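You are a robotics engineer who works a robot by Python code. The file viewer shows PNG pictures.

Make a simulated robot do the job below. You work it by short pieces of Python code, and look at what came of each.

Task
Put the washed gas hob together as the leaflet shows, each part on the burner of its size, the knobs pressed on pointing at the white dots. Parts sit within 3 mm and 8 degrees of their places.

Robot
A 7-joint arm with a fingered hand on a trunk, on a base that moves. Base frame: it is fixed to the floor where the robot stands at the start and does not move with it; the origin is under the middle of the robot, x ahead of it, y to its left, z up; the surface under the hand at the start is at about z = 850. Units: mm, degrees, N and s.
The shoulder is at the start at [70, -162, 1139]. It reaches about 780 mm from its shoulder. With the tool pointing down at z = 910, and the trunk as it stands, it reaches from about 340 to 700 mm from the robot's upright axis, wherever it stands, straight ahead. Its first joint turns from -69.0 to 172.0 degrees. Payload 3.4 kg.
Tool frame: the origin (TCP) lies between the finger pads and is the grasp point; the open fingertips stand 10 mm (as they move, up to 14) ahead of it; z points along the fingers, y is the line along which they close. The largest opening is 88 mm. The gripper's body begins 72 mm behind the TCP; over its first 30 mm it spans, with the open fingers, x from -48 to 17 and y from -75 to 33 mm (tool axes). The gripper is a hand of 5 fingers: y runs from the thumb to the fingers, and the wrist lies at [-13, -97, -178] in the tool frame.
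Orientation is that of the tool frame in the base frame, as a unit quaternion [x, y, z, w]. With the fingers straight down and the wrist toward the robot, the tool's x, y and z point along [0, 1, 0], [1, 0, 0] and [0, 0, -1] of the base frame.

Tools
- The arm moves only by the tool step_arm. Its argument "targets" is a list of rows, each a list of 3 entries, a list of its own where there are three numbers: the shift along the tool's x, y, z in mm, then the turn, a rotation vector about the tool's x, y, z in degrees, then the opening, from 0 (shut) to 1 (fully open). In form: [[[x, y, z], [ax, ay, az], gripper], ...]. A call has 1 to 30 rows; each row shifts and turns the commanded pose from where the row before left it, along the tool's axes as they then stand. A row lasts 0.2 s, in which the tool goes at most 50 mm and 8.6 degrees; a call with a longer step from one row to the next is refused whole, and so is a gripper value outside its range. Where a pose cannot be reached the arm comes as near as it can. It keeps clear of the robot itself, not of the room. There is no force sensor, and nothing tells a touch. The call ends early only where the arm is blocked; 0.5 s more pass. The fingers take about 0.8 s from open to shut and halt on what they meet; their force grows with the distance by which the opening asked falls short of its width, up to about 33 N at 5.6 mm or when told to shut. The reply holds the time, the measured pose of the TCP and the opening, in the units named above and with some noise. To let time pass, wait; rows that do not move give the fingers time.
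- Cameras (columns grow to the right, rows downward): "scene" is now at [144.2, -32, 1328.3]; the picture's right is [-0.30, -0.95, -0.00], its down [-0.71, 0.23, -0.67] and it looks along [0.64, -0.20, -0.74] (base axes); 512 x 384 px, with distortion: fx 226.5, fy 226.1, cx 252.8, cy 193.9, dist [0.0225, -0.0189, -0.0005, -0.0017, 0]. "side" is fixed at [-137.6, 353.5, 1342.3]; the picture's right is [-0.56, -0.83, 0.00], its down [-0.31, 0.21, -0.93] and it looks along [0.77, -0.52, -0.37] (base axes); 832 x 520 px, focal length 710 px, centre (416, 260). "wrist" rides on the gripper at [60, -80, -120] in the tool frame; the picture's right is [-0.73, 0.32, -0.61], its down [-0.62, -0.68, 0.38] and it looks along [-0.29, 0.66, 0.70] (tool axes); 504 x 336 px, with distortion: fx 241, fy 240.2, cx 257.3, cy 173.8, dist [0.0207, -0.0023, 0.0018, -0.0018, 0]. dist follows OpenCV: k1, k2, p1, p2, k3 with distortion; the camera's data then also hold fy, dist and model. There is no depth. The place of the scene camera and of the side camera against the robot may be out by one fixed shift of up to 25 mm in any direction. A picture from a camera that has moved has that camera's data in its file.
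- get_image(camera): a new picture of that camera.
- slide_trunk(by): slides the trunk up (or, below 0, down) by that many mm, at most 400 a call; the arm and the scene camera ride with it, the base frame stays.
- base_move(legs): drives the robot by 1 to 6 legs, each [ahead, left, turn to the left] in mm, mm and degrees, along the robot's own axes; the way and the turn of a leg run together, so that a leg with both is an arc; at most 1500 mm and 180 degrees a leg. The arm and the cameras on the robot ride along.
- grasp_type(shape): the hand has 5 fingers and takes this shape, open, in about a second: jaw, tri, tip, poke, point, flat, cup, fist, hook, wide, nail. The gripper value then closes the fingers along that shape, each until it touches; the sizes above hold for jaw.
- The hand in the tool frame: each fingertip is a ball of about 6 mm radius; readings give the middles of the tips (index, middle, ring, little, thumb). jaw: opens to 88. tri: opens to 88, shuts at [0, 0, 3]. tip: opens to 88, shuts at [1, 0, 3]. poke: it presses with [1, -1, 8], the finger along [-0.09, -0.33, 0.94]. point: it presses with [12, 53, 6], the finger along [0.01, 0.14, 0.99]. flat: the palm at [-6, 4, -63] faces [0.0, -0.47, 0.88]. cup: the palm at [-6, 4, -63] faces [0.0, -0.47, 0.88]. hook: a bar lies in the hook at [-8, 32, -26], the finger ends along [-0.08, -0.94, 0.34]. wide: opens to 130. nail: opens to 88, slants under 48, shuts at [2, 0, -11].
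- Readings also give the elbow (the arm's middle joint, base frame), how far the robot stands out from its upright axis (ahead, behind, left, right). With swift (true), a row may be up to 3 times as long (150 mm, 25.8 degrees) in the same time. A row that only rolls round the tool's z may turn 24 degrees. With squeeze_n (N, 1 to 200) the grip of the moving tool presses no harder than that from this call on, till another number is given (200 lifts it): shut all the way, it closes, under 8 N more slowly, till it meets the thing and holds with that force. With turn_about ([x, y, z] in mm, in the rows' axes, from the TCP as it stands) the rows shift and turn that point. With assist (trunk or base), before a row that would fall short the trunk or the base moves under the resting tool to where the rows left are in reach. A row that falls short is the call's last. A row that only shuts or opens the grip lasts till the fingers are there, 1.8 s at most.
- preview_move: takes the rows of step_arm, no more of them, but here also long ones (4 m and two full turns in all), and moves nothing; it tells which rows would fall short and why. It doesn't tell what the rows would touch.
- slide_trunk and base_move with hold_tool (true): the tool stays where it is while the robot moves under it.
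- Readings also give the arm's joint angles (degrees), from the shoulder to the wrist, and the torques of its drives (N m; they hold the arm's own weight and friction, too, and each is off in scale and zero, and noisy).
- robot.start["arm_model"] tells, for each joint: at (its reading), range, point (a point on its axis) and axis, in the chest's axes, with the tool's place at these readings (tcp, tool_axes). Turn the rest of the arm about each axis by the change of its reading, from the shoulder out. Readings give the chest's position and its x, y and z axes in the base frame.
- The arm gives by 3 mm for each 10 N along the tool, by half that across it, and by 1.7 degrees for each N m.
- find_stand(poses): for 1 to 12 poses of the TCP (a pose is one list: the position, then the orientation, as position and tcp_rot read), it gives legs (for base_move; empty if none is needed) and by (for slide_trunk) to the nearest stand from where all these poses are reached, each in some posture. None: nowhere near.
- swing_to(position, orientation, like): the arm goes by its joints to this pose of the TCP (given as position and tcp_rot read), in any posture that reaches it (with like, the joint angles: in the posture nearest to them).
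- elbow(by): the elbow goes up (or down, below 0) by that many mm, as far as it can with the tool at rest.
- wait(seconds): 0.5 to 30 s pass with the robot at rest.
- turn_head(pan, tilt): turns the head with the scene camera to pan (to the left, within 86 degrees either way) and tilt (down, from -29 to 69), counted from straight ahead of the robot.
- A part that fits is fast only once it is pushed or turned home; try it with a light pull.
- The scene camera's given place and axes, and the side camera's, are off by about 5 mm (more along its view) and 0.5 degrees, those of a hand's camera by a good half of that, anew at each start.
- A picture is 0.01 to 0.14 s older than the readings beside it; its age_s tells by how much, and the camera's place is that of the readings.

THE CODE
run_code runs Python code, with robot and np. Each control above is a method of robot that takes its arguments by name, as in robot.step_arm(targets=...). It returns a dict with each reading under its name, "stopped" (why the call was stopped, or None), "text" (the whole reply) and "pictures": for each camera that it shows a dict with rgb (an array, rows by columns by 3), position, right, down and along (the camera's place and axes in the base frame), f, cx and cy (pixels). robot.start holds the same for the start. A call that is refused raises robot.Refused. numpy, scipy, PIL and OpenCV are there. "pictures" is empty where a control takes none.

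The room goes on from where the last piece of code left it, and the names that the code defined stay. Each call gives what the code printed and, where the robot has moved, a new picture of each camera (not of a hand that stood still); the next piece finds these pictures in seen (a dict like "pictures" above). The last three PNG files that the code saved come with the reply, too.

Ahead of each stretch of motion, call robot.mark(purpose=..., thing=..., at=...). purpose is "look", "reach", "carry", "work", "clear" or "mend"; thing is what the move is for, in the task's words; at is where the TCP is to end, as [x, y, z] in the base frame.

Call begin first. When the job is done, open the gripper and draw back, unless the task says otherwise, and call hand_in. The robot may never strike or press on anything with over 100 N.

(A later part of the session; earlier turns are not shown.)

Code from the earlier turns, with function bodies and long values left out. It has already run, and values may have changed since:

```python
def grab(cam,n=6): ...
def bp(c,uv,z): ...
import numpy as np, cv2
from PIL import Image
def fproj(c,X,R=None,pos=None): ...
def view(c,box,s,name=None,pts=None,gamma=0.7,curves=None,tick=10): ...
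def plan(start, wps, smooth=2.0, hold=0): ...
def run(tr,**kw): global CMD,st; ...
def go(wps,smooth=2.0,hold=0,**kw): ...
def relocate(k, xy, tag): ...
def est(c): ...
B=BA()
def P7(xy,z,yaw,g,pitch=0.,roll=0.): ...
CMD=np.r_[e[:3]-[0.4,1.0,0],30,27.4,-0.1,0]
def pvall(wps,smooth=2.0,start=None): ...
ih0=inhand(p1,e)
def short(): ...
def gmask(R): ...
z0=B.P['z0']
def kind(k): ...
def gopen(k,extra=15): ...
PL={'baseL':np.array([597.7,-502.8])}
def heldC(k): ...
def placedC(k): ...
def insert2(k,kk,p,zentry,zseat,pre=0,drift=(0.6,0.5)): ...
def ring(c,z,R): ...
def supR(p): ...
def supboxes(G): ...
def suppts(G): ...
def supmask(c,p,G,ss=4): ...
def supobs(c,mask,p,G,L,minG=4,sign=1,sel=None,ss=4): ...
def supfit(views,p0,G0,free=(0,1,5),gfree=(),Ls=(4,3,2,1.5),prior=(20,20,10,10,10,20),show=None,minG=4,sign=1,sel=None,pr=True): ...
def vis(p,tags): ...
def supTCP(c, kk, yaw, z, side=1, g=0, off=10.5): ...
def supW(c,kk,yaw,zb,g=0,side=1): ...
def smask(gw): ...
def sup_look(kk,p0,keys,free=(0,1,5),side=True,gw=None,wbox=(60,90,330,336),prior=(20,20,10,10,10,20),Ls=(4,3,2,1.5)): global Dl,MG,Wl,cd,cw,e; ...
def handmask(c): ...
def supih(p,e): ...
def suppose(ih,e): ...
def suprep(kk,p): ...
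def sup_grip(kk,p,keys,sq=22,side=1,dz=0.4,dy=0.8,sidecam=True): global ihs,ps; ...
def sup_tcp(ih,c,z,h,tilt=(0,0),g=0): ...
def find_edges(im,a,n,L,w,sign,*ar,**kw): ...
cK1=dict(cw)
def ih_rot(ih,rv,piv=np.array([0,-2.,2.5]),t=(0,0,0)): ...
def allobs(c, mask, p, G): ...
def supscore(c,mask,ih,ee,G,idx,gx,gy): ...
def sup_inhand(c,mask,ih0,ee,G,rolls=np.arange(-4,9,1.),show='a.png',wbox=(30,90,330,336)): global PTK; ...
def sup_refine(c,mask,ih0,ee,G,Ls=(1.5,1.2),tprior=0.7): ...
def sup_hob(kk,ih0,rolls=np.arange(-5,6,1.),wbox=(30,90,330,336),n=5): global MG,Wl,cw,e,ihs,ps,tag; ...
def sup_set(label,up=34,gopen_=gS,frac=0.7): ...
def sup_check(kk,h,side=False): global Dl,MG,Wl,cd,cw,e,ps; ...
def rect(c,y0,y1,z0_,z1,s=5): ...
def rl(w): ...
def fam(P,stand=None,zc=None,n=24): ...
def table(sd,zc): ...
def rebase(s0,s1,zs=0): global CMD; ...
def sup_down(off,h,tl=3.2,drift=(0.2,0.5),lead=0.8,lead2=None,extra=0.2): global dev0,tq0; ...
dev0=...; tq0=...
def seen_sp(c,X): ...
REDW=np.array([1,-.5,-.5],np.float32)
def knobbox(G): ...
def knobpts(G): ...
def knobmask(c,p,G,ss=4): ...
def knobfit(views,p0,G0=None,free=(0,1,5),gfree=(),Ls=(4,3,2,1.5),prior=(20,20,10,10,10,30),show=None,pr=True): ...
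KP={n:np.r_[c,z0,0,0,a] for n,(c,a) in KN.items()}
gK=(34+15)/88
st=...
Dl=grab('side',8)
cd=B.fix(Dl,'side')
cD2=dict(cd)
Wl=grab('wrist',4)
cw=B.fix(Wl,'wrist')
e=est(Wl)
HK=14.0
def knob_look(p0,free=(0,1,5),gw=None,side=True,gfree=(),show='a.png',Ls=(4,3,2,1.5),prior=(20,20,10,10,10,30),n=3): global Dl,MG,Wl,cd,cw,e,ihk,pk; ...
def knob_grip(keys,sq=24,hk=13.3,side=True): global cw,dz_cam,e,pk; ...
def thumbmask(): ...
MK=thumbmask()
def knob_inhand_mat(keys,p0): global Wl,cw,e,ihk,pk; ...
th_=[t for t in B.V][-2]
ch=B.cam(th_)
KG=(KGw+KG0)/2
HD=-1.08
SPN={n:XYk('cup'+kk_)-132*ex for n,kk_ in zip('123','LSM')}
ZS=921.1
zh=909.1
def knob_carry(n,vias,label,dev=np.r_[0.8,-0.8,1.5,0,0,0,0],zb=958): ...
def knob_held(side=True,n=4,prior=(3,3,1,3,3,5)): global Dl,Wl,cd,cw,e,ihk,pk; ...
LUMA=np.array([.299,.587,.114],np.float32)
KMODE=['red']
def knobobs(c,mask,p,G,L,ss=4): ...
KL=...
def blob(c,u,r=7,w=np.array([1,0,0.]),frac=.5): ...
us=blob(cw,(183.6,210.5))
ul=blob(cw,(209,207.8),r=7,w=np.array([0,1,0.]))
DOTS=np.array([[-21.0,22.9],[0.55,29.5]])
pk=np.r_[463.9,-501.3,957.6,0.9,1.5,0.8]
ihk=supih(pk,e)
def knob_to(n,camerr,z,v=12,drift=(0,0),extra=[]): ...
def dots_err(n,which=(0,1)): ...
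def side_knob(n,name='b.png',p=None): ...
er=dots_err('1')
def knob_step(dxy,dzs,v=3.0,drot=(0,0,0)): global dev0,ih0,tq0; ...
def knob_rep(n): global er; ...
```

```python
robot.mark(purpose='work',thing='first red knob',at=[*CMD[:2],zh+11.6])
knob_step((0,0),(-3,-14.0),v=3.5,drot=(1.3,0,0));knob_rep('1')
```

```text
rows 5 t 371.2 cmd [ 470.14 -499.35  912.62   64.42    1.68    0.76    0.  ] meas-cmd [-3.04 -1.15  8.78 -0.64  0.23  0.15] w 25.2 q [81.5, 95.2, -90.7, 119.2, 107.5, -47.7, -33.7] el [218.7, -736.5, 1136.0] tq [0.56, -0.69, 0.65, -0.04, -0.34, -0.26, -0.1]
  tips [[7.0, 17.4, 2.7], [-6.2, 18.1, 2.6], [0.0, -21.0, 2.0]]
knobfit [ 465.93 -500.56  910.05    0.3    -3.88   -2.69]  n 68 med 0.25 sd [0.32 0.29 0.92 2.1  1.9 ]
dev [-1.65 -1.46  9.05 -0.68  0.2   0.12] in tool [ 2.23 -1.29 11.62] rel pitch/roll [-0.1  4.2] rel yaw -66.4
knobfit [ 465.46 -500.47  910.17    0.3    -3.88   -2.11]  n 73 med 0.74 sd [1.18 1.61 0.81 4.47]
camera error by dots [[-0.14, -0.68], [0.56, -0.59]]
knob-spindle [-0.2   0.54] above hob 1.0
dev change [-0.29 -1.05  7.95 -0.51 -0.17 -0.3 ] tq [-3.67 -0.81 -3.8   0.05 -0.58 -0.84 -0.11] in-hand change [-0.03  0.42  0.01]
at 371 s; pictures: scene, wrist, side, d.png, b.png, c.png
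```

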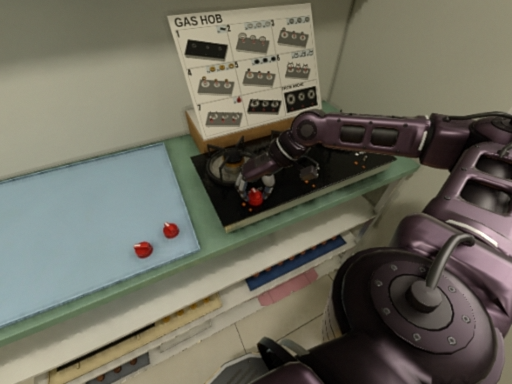

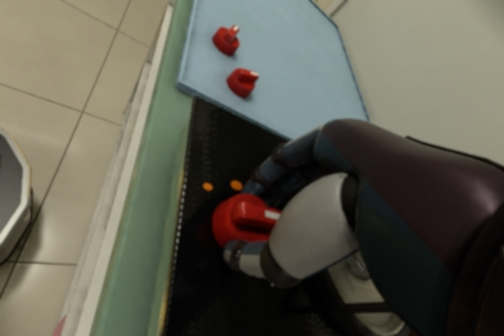

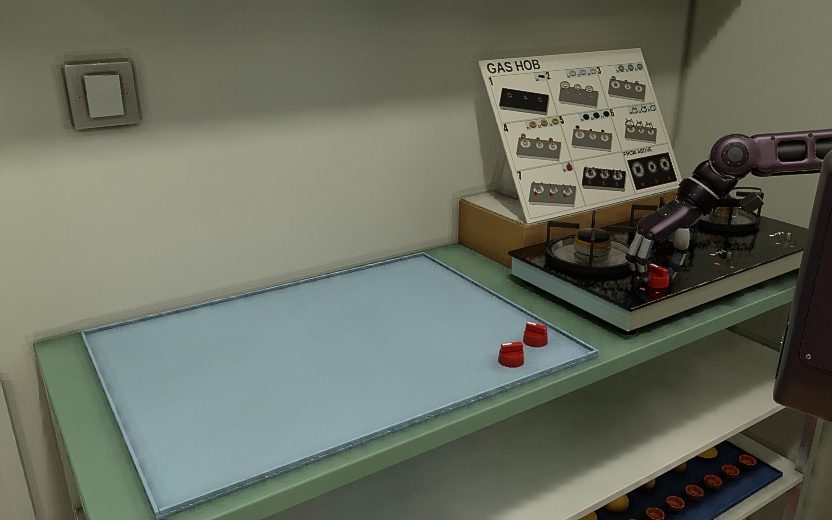

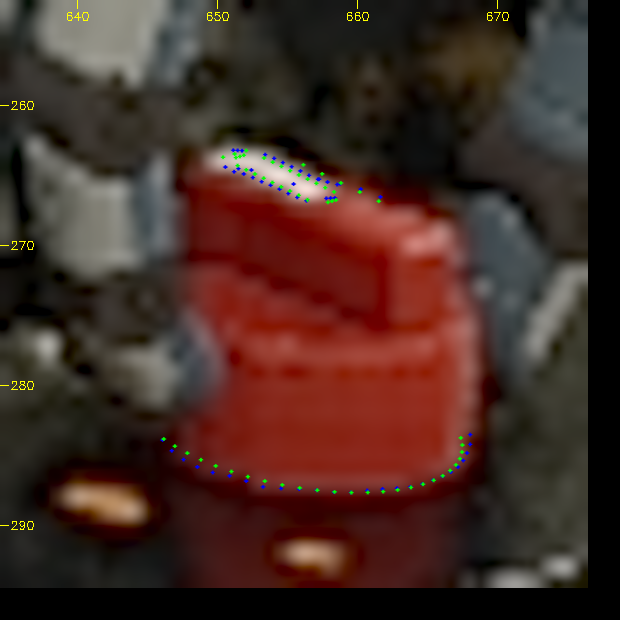

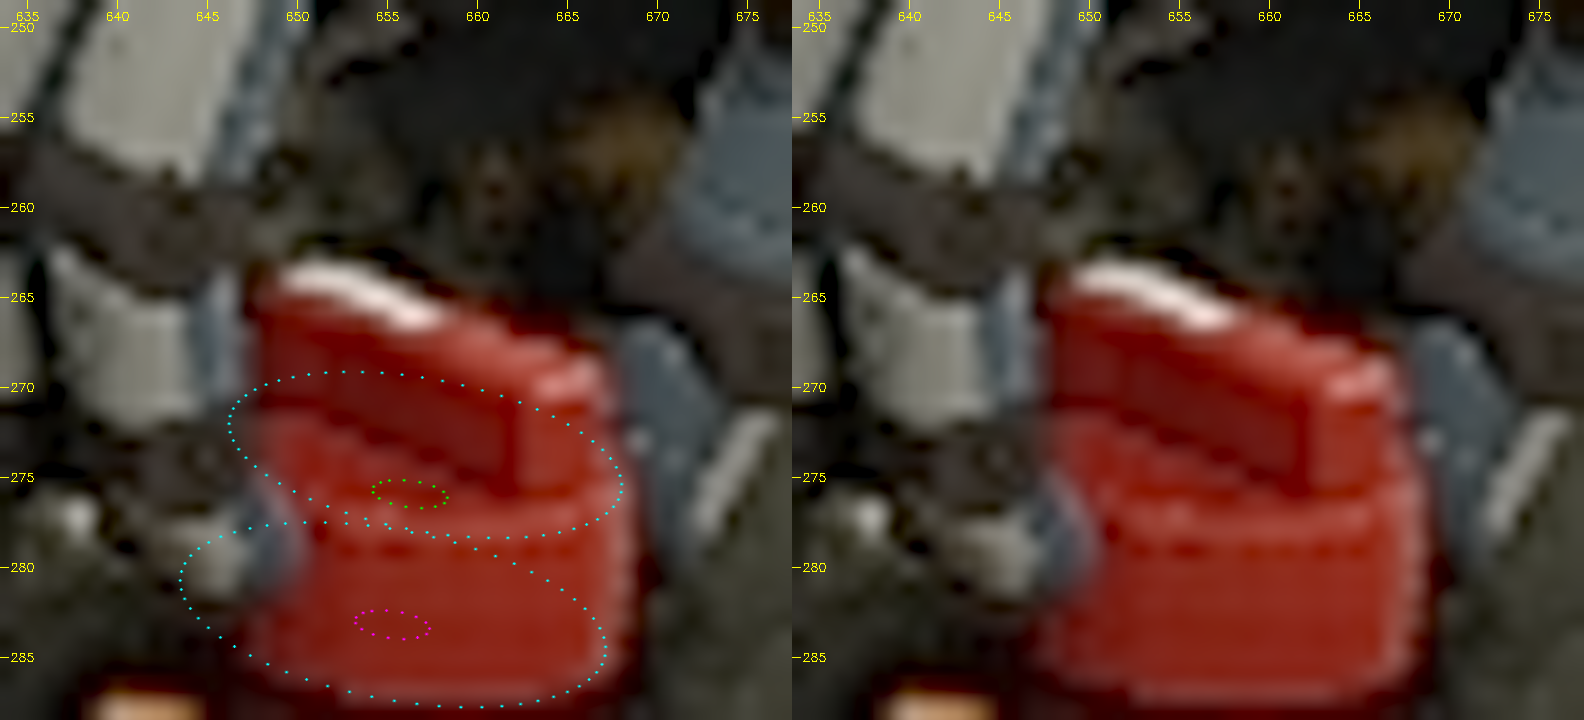

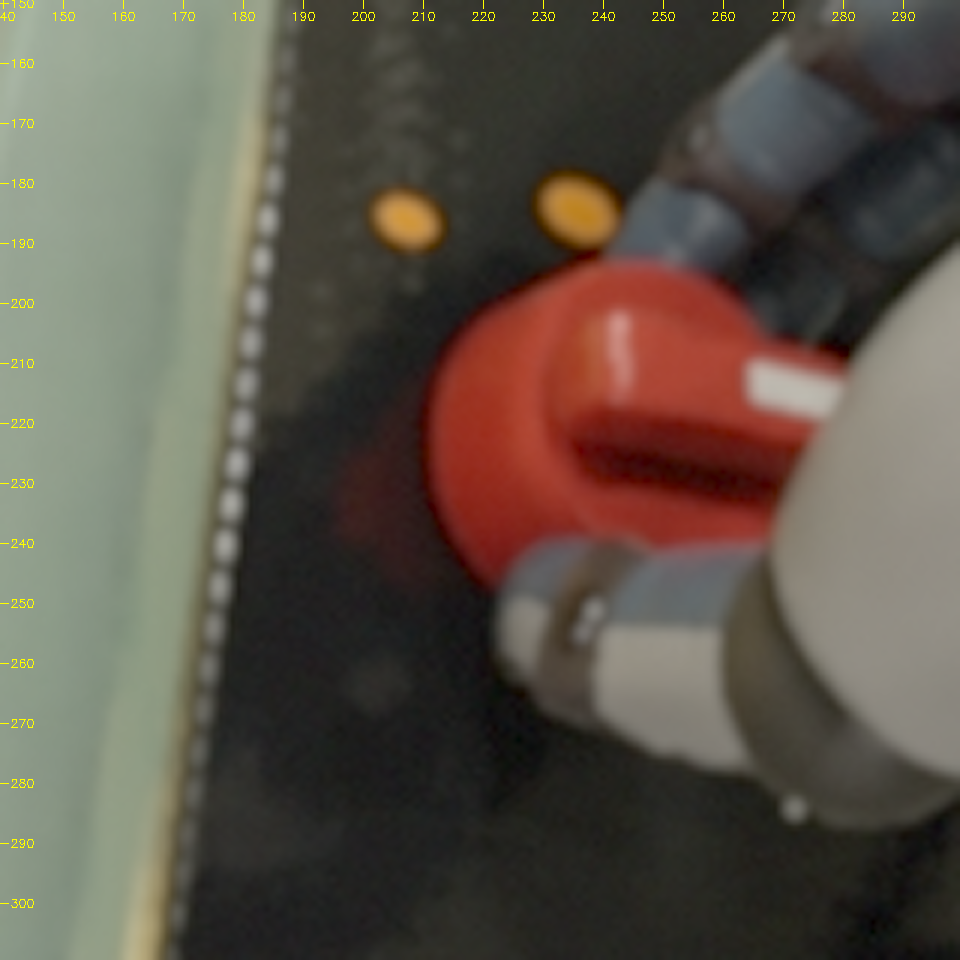

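```python
cD_a=dict(cd);cW_a=dict(cw)
knob_step((0,0),(-2,-6.0),v=3.0);knob_rep('1')
u=fproj(cd,np.r_[SPN['1'],925])[0].astype(int);box=(u[0]-22,u[1]-24,u[0]+22,u[1]+20)
Image.fromarray(np.hstack([view(c,box,18,None,gamma=0.6,tick=5) for c in (cD_a,cd)])).save('b.png')
```

```text
rows 3 t 372.0 cmd [ 470.14 -499.35  906.62   64.42    1.68    0.76    0.  ] meas-cmd [-3.84  0.05 13.18 -0.53  0.39 -0.05] w 24.8 q [81.1, 95.0, -90.9, 118.9, 107.4, -47.1, -34.0] el [219.3, -737.2, 1134.2] tq [-2.68, -0.57, -2.59, -0.44, -0.85, -0.93, -0.19]
  tips [[7.0, 17.4, 2.7], [-8.5, 16.7, 1.8], [0.3, -20.8, 1.3]]
knobfit [ 466.18 -498.99  908.23    0.46   -4.89   -2.11]  n 64 med 0.33 sd [0.34 0.32 1.13 2.24 2.37]
dev [-2.68 -0.14 13.24 -0.63  0.27 -0.07] in tool [ 1.24 -0.51 11.64] rel pitch/roll [-0.6  4.9] rel yaw -65.9
knobfit [ 465.28 -499.47  910.69    0.46   -4.89   -0.18]  n 68 med 0.75 sd [1.57 2.1  1.07 5.42]
camera error by dots [[-1.02, 0.02], [1.14, 0.11]]
knob-spindle [0.2  1.43] above hob -0.9
dev change [-1.03  1.32  4.19  0.05  0.06 -0.19] tq [-3.24  0.12 -3.24 -0.4  -0.51 -0.67 -0.09] in-hand change [-0.99  0.78  0.01]
at 372 s; pictures: scene, wrist, side, d.png, c.png, b.png
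```

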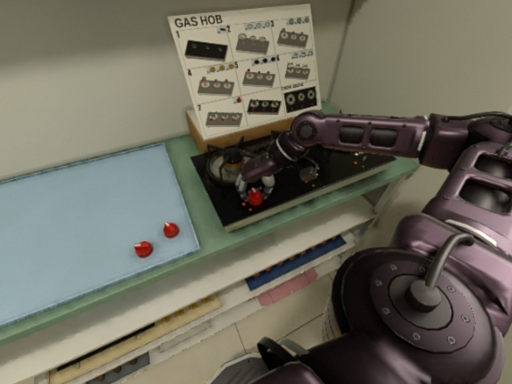

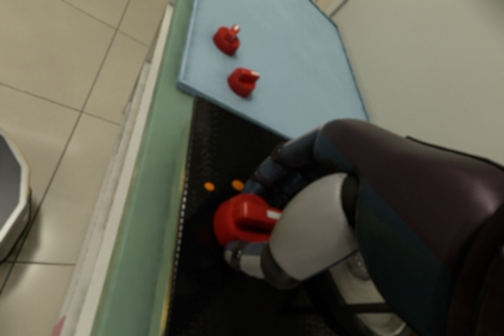

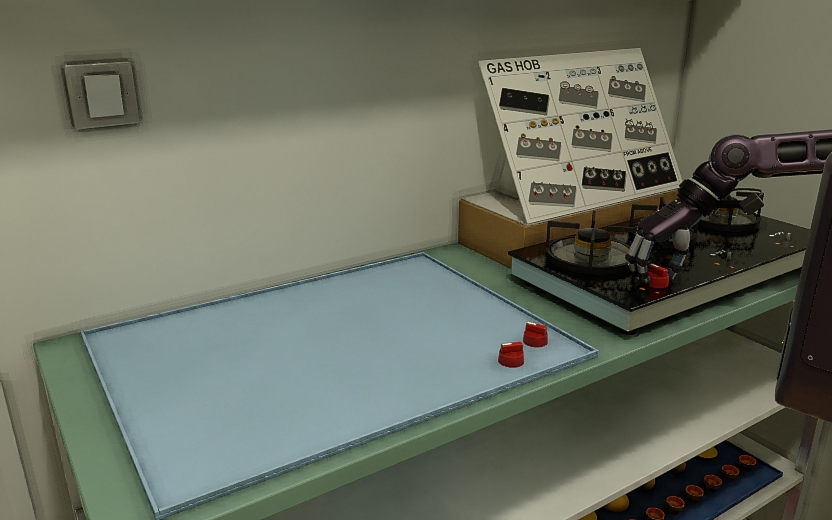

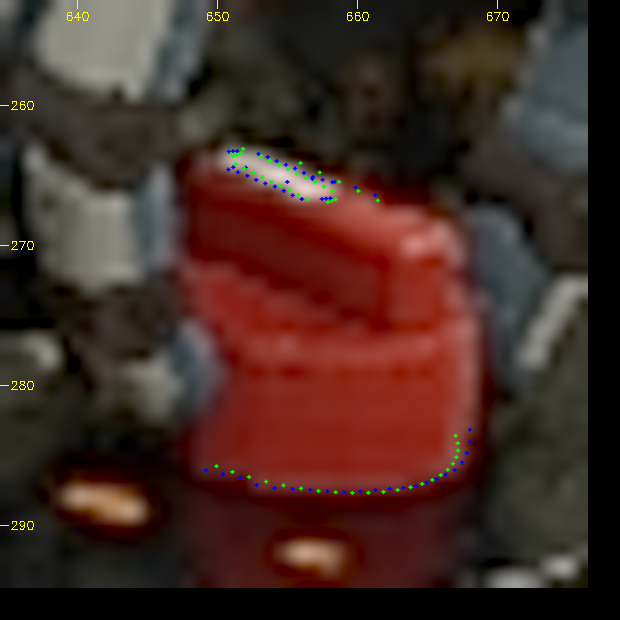

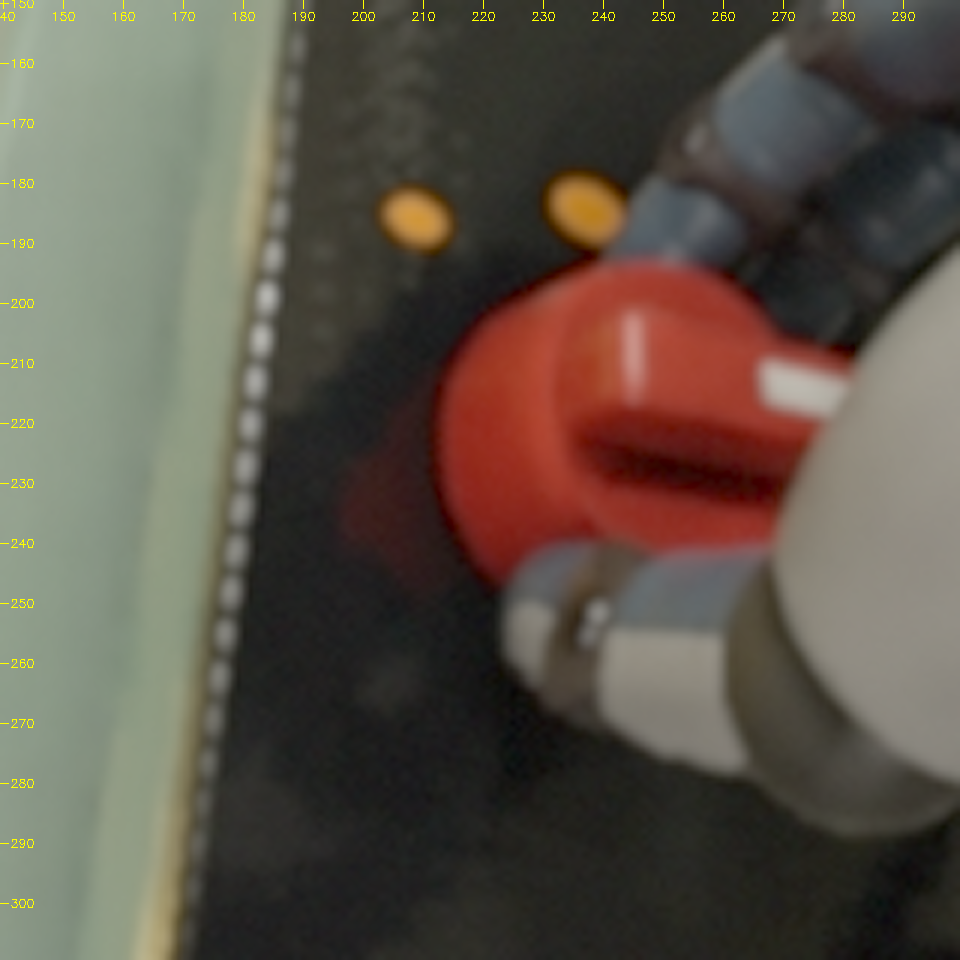

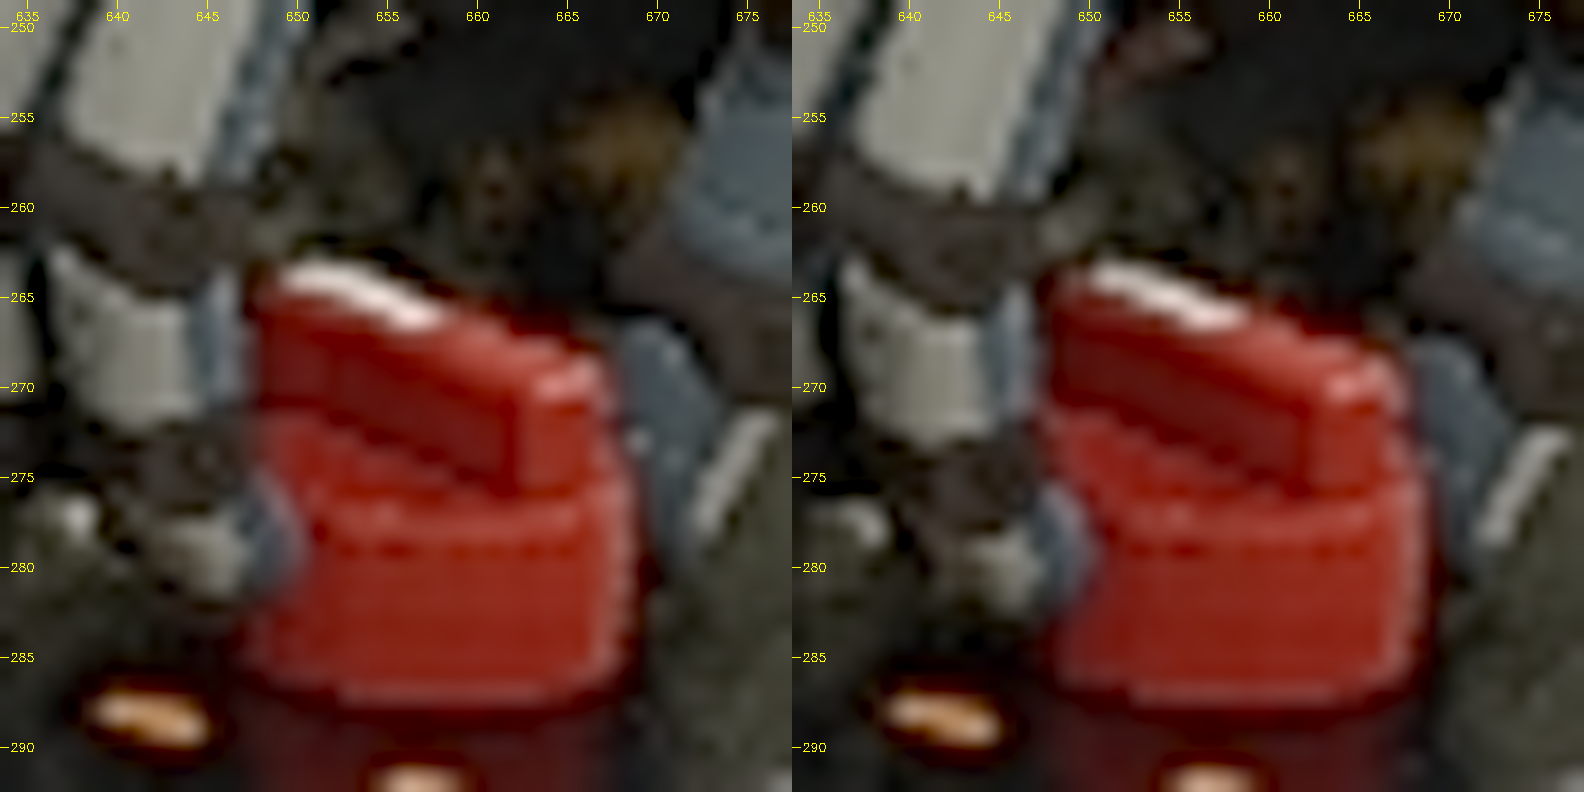

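```python
def knob_pull(n,unload,pull=5.5):
    global dev0,tq0,ih0,cD_a
    cD_a=dict(cd);A=CMD.copy();A[2]+=unload;go([(A,6)],smooth=0.5)
    Wl=grab('wrist',2);print('unloaded dev',est(Wl)-CMD[:6]);dev0=est(Wl)-CMD[:6];tq0=np.array(st['joint torques']);ih0=ihk
    F=A.copy();F[2]+=pull;run(np.vstack([[A],plan(A,[(F,2.5)],0.5)]),squeeze_n=7)
    knob_rep(n)
    u=fproj(cd,np.r_[SPN[n],925])[0].astype(int);box=(u[0]-22,u[1]-24,u[0]+22,u[1]+20)
    Image.fromarray(np.hstack([view(c,box,18,None,gamma=0.6,tick=5) for c in (cD_a,cd)])).save('b.png')
knob_pull('1',12.0)
```

```text
rows 3 t 372.9 cmd [ 470.14 -499.35  918.62   64.42    1.68    0.76    0.  ] meas-cmd [-3.24  0.25  2.48 -0.53 -0.07  0.43] w 23.7 q [81.3, 95.2, -90.2, 119.3, 107.4, -48.2, -33.3] el [220.8, -735.9, 1134.9] tq [4.47, 0.34, 4.55, 0.22, 0.13, 0.71, 0.02]
  tips [[7.0, 17.4, 2.7], [-9.4, 17.5, 3.2], [-1.3, -20.4, 2.3]]
unloaded dev [-2.29 -1.37  2.09 -0.53 -0.03  0.33]
rows 4 t 374.2 cmd [ 470.14 -499.35  924.12   64.42    1.68    0.76    0.  ] meas-cmd [-3.24 -0.85  0.98 -0.42 -0.18  0.4 ] w 26.0 q [81.4, 95.4, -89.8, 119.6, 107.6, -48.7, -33.1] el [219.8, -735.1, 1134.2] tq [6.53, 1.26, 6.69, 0.64, 0.6, 1.13, 0.09]
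  tips [[7.8, 19.1, 3.5], [-8.3, 17.6, 2.3], [0.2, -22.3, 2.8]]
knobfit [ 463.4  -501.81  912.2    -0.04    1.27    0.08]  n 71 med 0.49 sd [0.32 0.28 0.82 1.26 1.89]
dev [-2.53 -1.54 -0.31 -0.43 -0.25  0.41] in tool [ 3.14 -2.96 11.61] rel pitch/roll [2.  0.1] rel yaw -63.9
knobfit [ 463.13 -499.08  910.73   -0.04    1.27  -10.96]  n 77 med 0.78 sd [2.05 3.09 1.48 7.67]
camera error by dots [[-1.07, -0.8], [-0.21, -0.63]]
knob-spindle [-1.88 -0.62] above hob 3.1
dev change [-0.24 -0.17 -2.4   0.1  -0.22  0.08] tq [2.06 0.92 2.14 0.42 0.47 0.42 0.07] in-hand change [ 1.9  -2.45 -0.02]
at 374 s; pictures: scene, wrist, side, d.png, c.png, b.png
```

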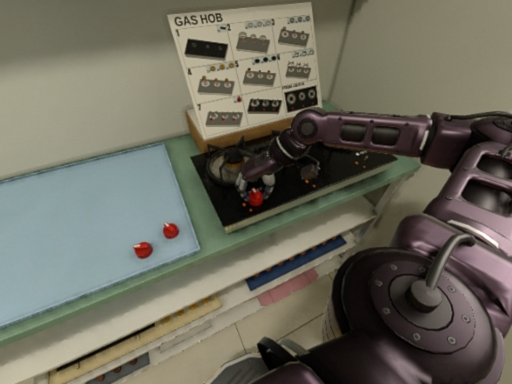

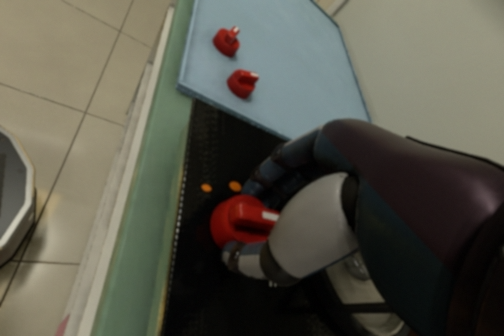

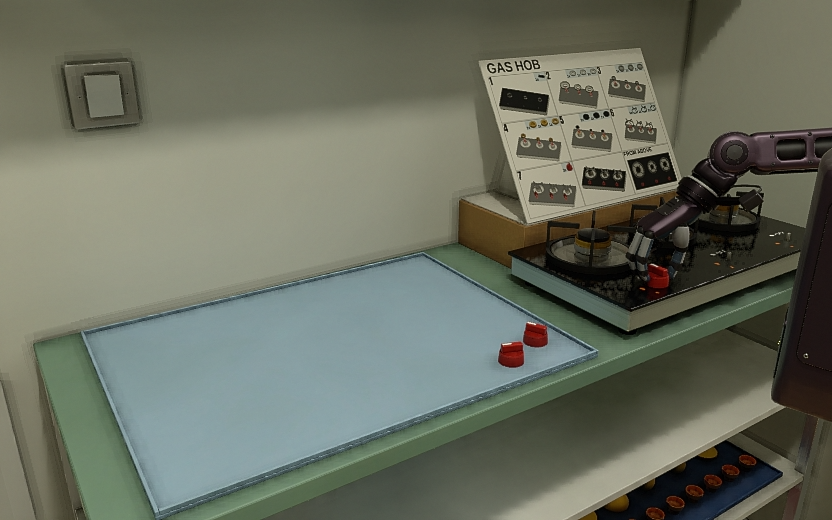

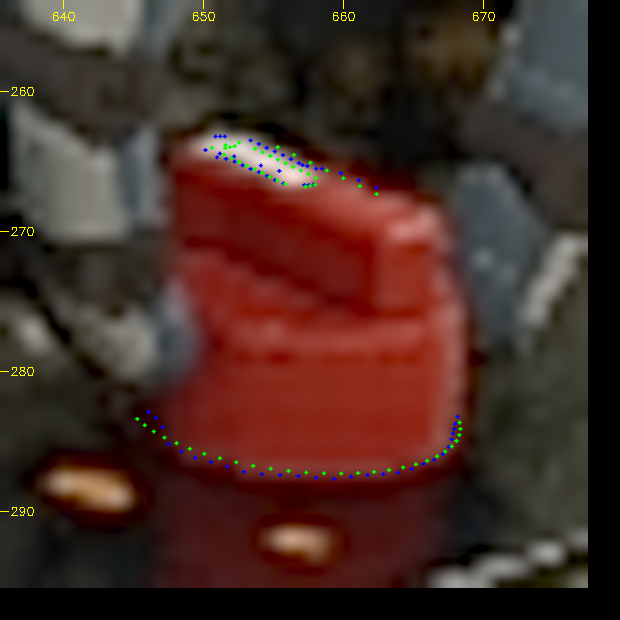

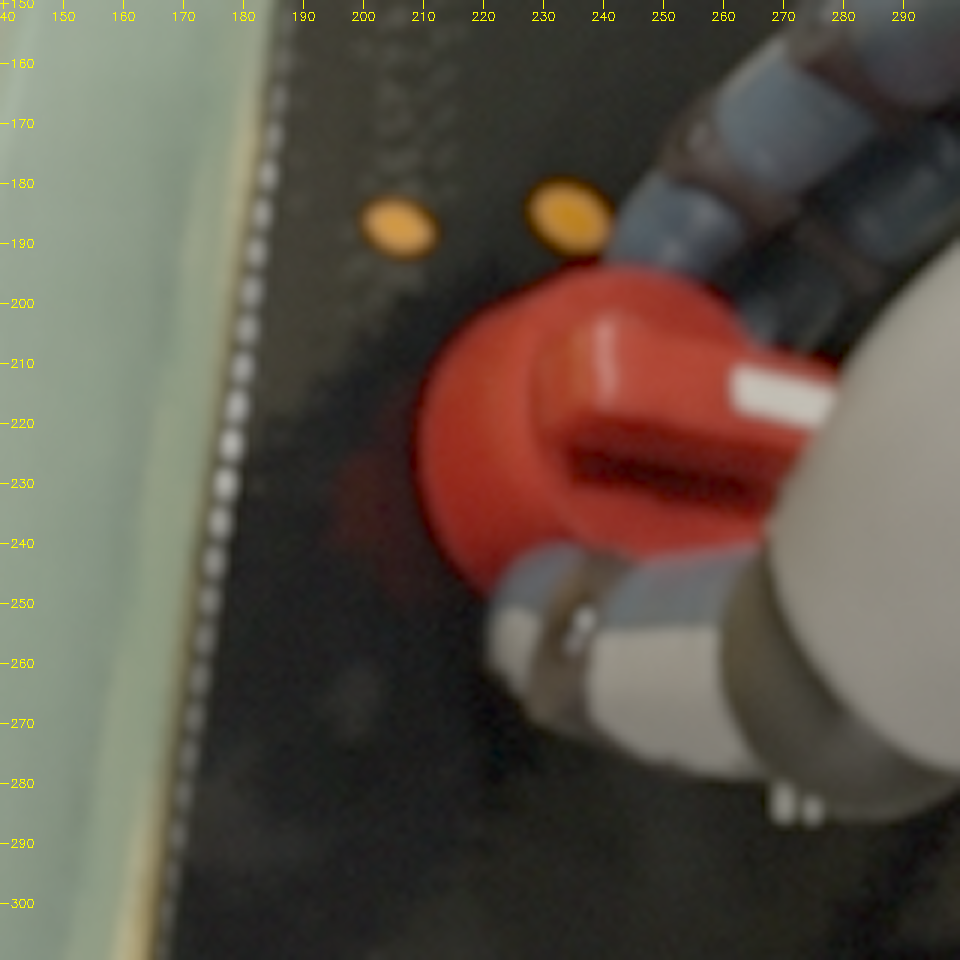

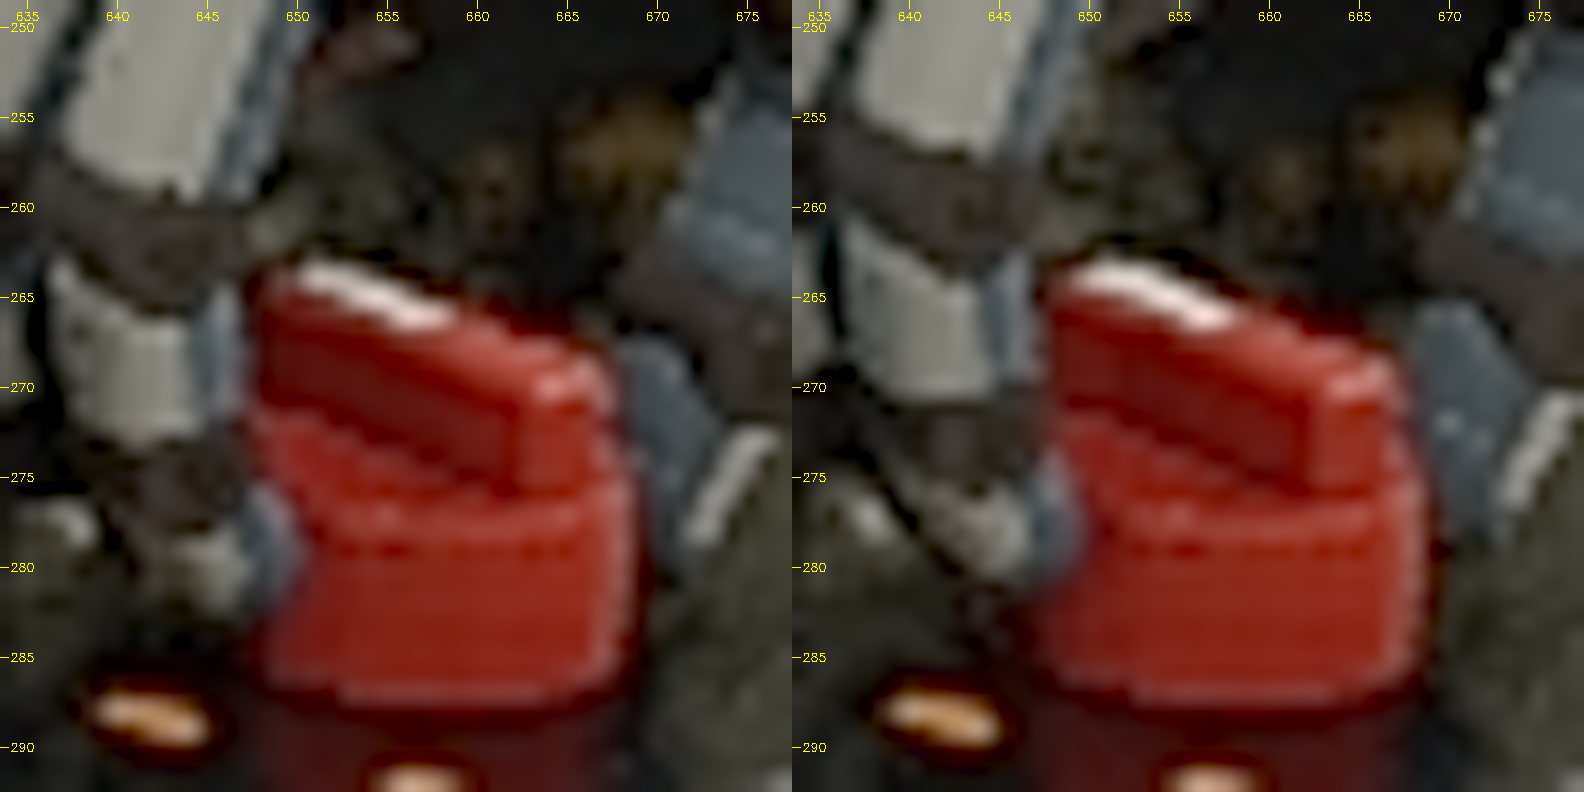

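```python
def knob_release(n,label,up=34):
    global e,cw,Wl,cd,Dl
    O=CMD.copy();O[6]=gK;O[2]-=2;U=O.copy();U[2]+=up
    robot.mark(purpose='clear',thing=label,at=list(U[:3]))
    run(np.vstack([[O,O],plan(O,[(U,18)],1.0)]),squeeze_n=24)
    Wl=grab('wrist',5);cw=B.fix(Wl,'wrist');e=est(Wl);Dl=grab('side',5);cd=B.fix(Dl,'side')
    p,_=knobfit([(cw,gmask(25),.4)],np.r_[SPN[n],zh+1,0,0,HD],free=(0,1,5),Ls=(3,2,1.5),prior=(3,3,1,1,1,10),show=((0,),'c.png'))
    er=dots_err(n);print('heading',p[5],'knob-spindle',p[:2]-SPN[n]-(np.mean(er,0) if er else 0));PL['knob'+n]=p;VK[n]=(dict(cw),dict(cd))
VK={}
knob_release('1','first red knob')
def knob_hover(n,yaw,vias,label,dev=np.r_[0.6,-1.0,2.3,-0.3,0,0,0]):
    H=P7(KP[n][:2],z0+HK+32,yaw,gK)-dev;G=H.copy();G[2]-=33
    r=pvall(vias+[(H,22),(G,15)])
    if 'every row' not in r['text']:return False
    robot.mark(purpose='reach',thing=label,at=[*KP[n][:2],z0+HK])
    go(vias+[(H,22)],smooth=2.0);print(short());knob_look(KP[n]);return True
knob_hover('3',48,[(P7((485,-390),956,56,gK),42),(P7((501,-312),925,49,gK),40)],'second red knob')
```

```text
rows 5 t 375.7 cmd [ 470.14 -499.35  956.12   64.42    1.68    0.76    0.56] meas-cmd [-1.84  0.75  3.08 -0.42 -0.04  0.32] w 49.6 q [84.0, 95.7, -84.8, 120.0, 109.4, -55.0, -30.4] el [218.4, -738.7, 1138.8] tq [4.34, 0.04, 4.54, 0.3, 0.22, 0.39, 0.09]
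  tips [[7.0, 30.9, 2.7], [-7.2, 29.6, 2.9], [0.4, -30.6, 2.7]]
knobfit [ 463.95 -499.81  910.1     0.      0.     -0.5 ]  n 92 med 0.92 sd [0.18 0.2  1.52]
camera error by dots [[-1.57, 0.5], [-1.21, 0.52]]
heading -0.4977929821078909 knob-spindle [-0.58  0.16]
11 rows; k 1 | every row is in reach
fingertips at the last pose, as now bent (base frame): [[519.0, -265.0, 866.0], [528.0, -276.0, 866.0], [515.0, -312.0, 915.0], [521.0, -319.0, 920.0], [482.0, -316.0, 866.0]]
rows 9 t 378.0 cmd [ 504.2  -292.8   899.65   48.3     0.      0.      0.56] meas-cmd [ 0.7  -0.3   3.25 -0.14 -0.19  0.17] w 49.6 q [81.7, 57.4, -91.5, 123.7, 57.9, -55.9, 42.1] el [386.1, -624.5, 1104.6] tq [9.48, 0.47, 4.63, 0.68, -0.23, 0.4, 0.03]
  tips [[7.0, 30.9, 2.7], [-7.2, 29.6, 2.9], [0.4, -30.6, 2.7]]
[]
knobfit [ 505.58 -295.12  855.95    0.      0.     22.02]  n 182 med 0.55 sd [0.11 0.12 0.93]
dev [ 1.3  -1.92  1.97 -0.2  -0.05  0.2 ] in tool [-0.49 -0.21 45.67] rel pitch/roll [-0.   0.2] rel yaw -26.1
tips r,h [[32.0, 43.0], [30.6, 42.7], [30.4, 43.0]]
at 378 s; pictures: scene, wrist, side, c.png, a.png
```

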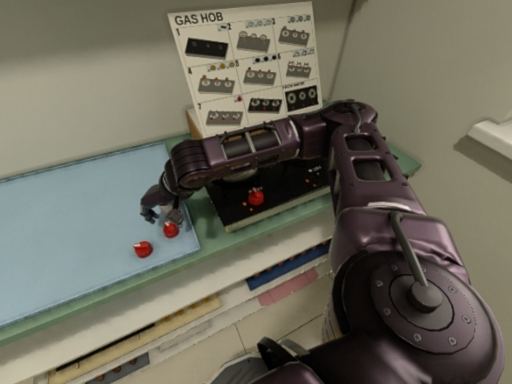

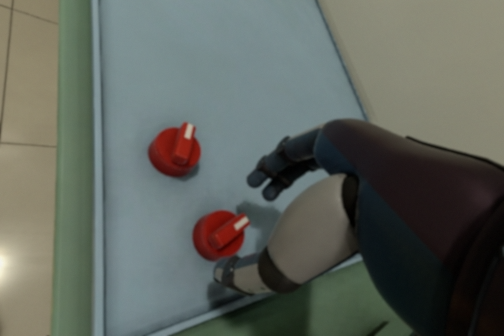

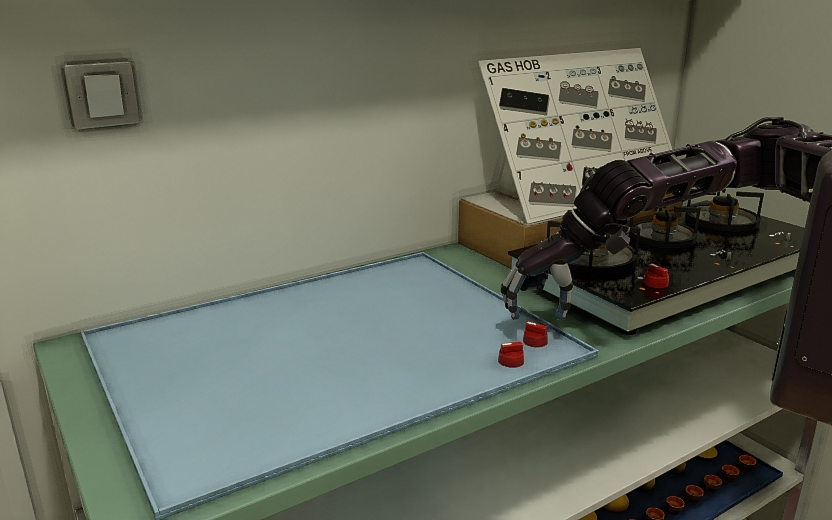

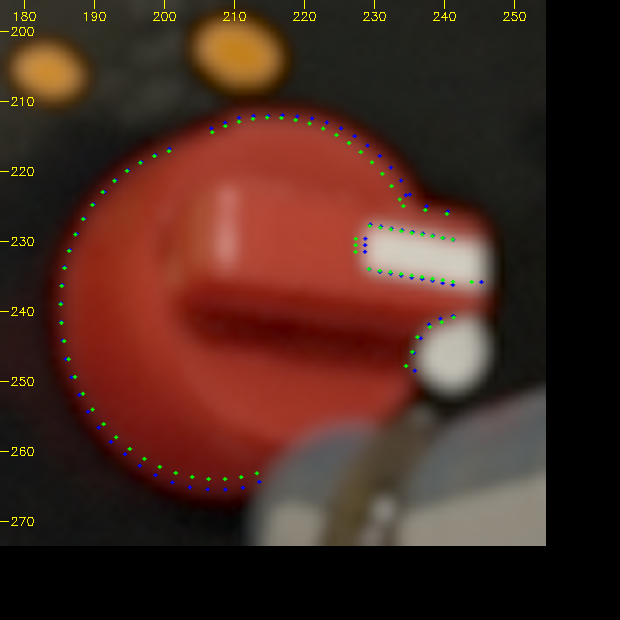

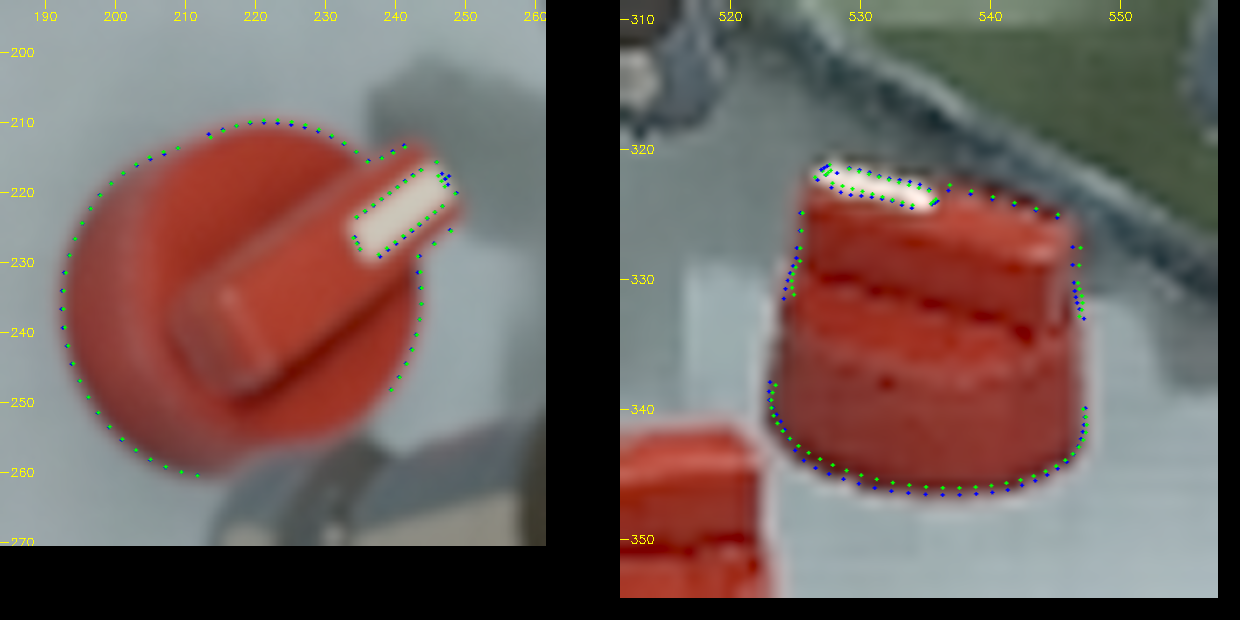

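View /tmp/a.png

```text
The path /tmp/a.png does not exist. Please provide a valid path.
```

```python
import inspect
knob_look(pk)
import os;print(os.getcwd(), gK, HK)
```

```text
knobfit [ 505.58 -295.11  855.95    0.      0.     21.92]  n 181 med 0.49 sd [0.11 0.11 0.92]
dev [ 1.3  -1.92  1.97 -0.2  -0.05  0.2 ] in tool [-0.48 -0.2  45.67] rel pitch/roll [-0.   0.2] rel yaw -26.2
tips r,h [[32.0, 43.0], [30.6, 42.7], [30.4, 43.0]]
/workdir/runs/start0 0.5568181818181818 14.0
at 378 s; pictures: a.png
```

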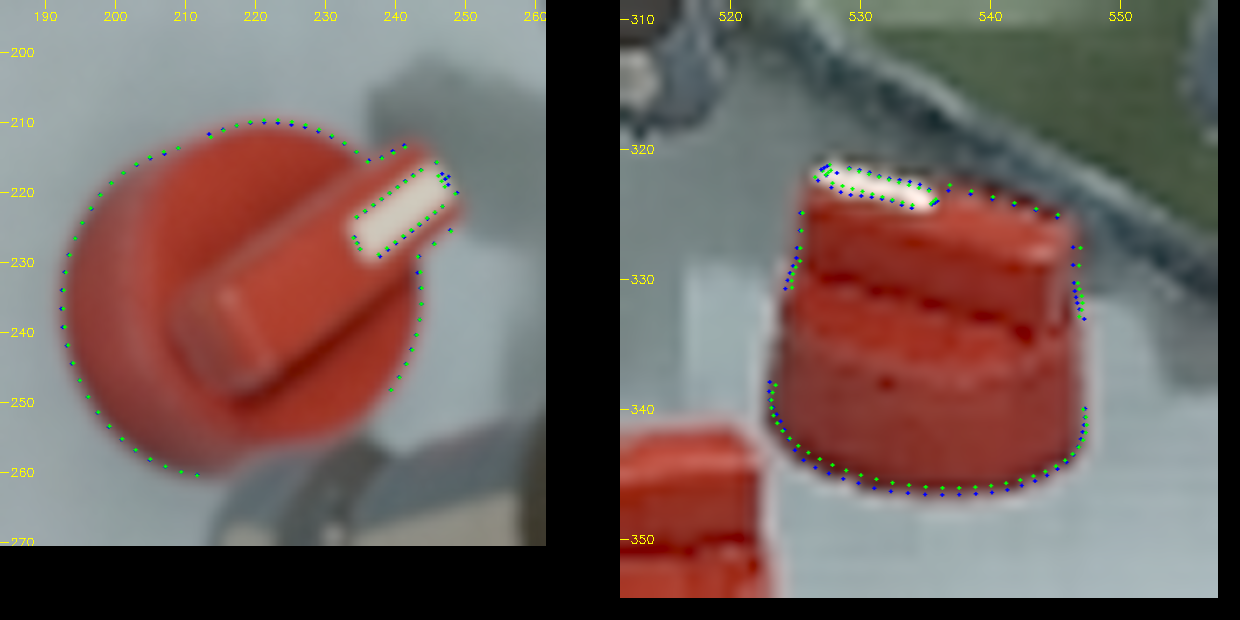

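```python
robot.mark(purpose='reach',thing='second red knob',at=[float(pk[0]),float(pk[1]),z0+13.3])
knob_grip(['knob3','knob2']);print(short())
```

```text
B dev [ 0.93 -1.21  2.7  -0.18 -0.01  0.24] raw [ 1.3  -1.92  1.97 -0.2  -0.05  0.2 ]
knobfit [ 505.63 -294.33  855.95    0.      0.     22.04]  n 98 med 0.34 sd [0.13 0.12 0.97]
rows 6 t 381.3 cmd [ 505.37 -292.37  866.94   48.18    0.01   -0.24    0.  ] meas-cmd [-0.07  0.37  0.96 -0.01 -0.13  0.57] w 23.9 q [76.9, 56.4, -92.6, 121.6, 52.3, -52.9, 43.1] el [385.7, -623.3, 1089.5] tq [10.1, 0.61, 4.48, 1.02, -0.15, 0.29, 0.04]
  tips [[7.1, 18.4, 2.9], [-7.7, 17.3, 2.3], [-0.4, -21.0, 2.0]]
knobfit [ 504.26 -294.23  855.95    0.      0.     16.79]  n 101 med 0.72 sd [0.23 0.26 3.99]
dev [-0.44 -1.19  1.81 -0.08 -0.16  0.47] in tool [-0.   -0.91 12.81] rel pitch/roll [-0.2  0.2] rel yaw -31.3
tips r,h [[20.6, 9.9], [19.8, 10.4], [20.1, 10.9]]
[]
at 381 s; pictures: scene, wrist, side, a.png
```

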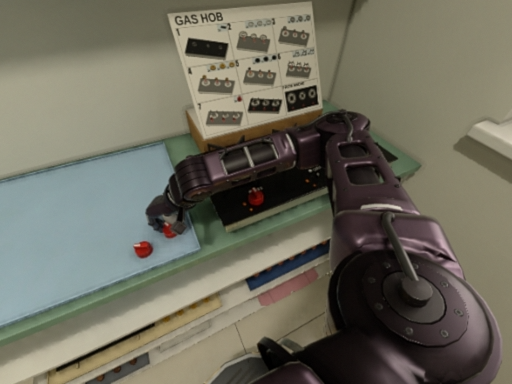

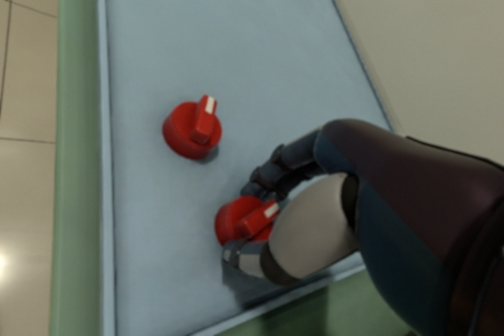

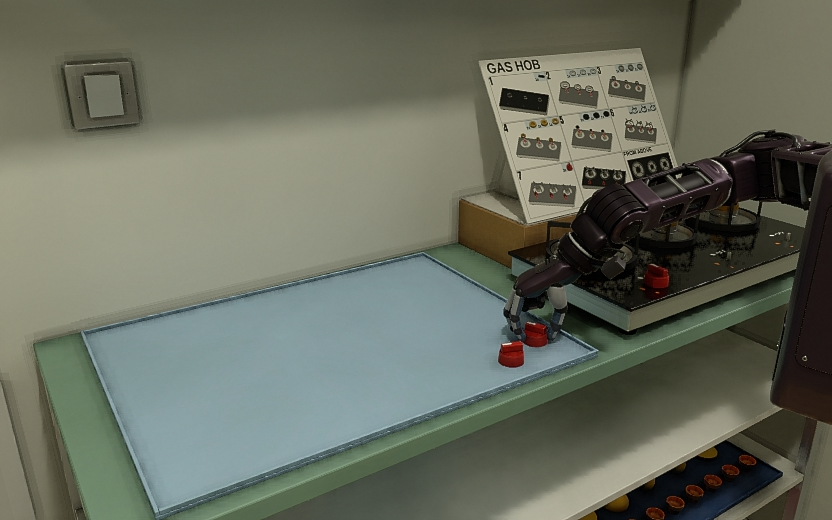

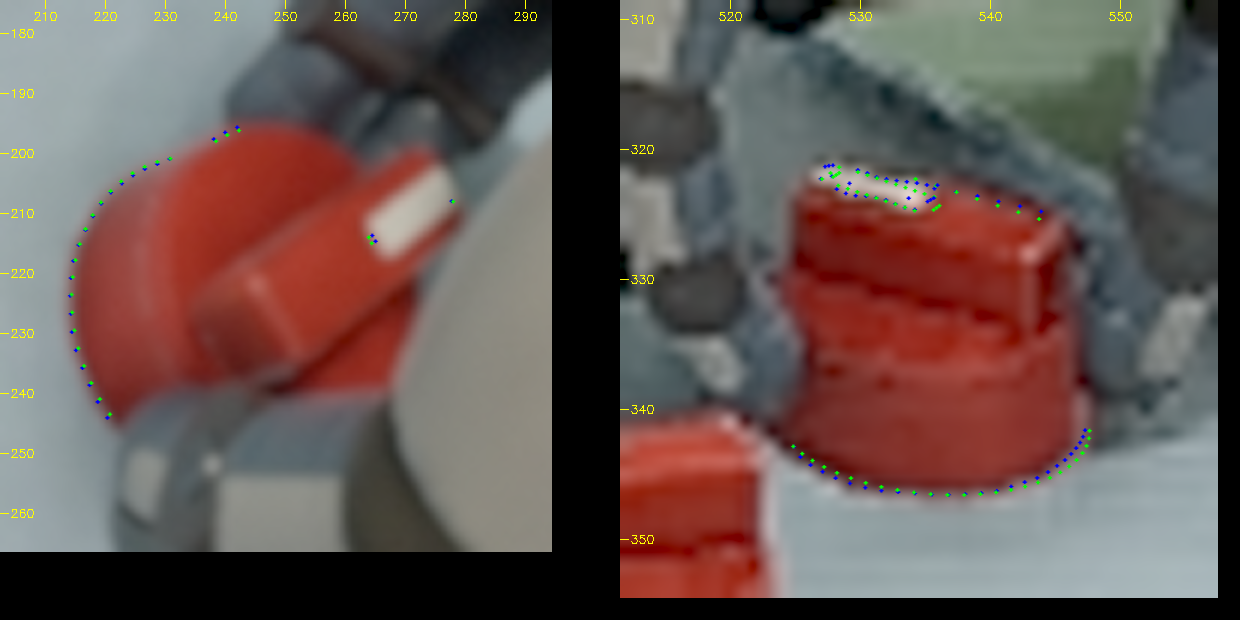

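```python
relocate('knob3',pk[:2],'mat')
p0=pk.copy();p0[5]=21
knob_inhand_mat(['knob2'],p0)
p_,_=knobfit([(cw,MK,.4),(cd,handmask(cd),.4)],pk,free=range(6),Ls=(2,1.5),prior=(5,5,.5,5,5,10),show=((0,1),'b.png'))
print(supih(p_,e)[0],p_[5]-e[3])
```

```text
B dev [ 0.49 -0.71  2.61 -0.1  -0.1   0.46] raw [-0.44 -1.19  1.81 -0.08 -0.16  0.47]
knobfit [ 506.24 -293.47  855.95    0.      0.     20.76]  n 77 med 0.61 sd [0.26 0.15 1.11]
in tool [-0.59 -0.01 13.6 ] rel yaw -27.3
knobfit [ 503.6  -294.58  859.2    -1.01   -0.11   21.71]  n 76 med 0.2 sd [0.5  0.3  0.72 0.67 0.97 1.25]
knobfit [ 505.38 -294.04  855.95    0.      0.     18.58]  n 74 med 0.63 sd [0.46 0.55 4.95]
knobfit [ 505.57 -293.61  856.33    0.18   -0.04   20.83]  n 134 med 0.81 sd [0.45 0.3  0.29 0.99 1.34 1.45]
[-0.19 -0.56 13.22] -27.25205142323812
at 381 s; pictures: a.png, b.png
```

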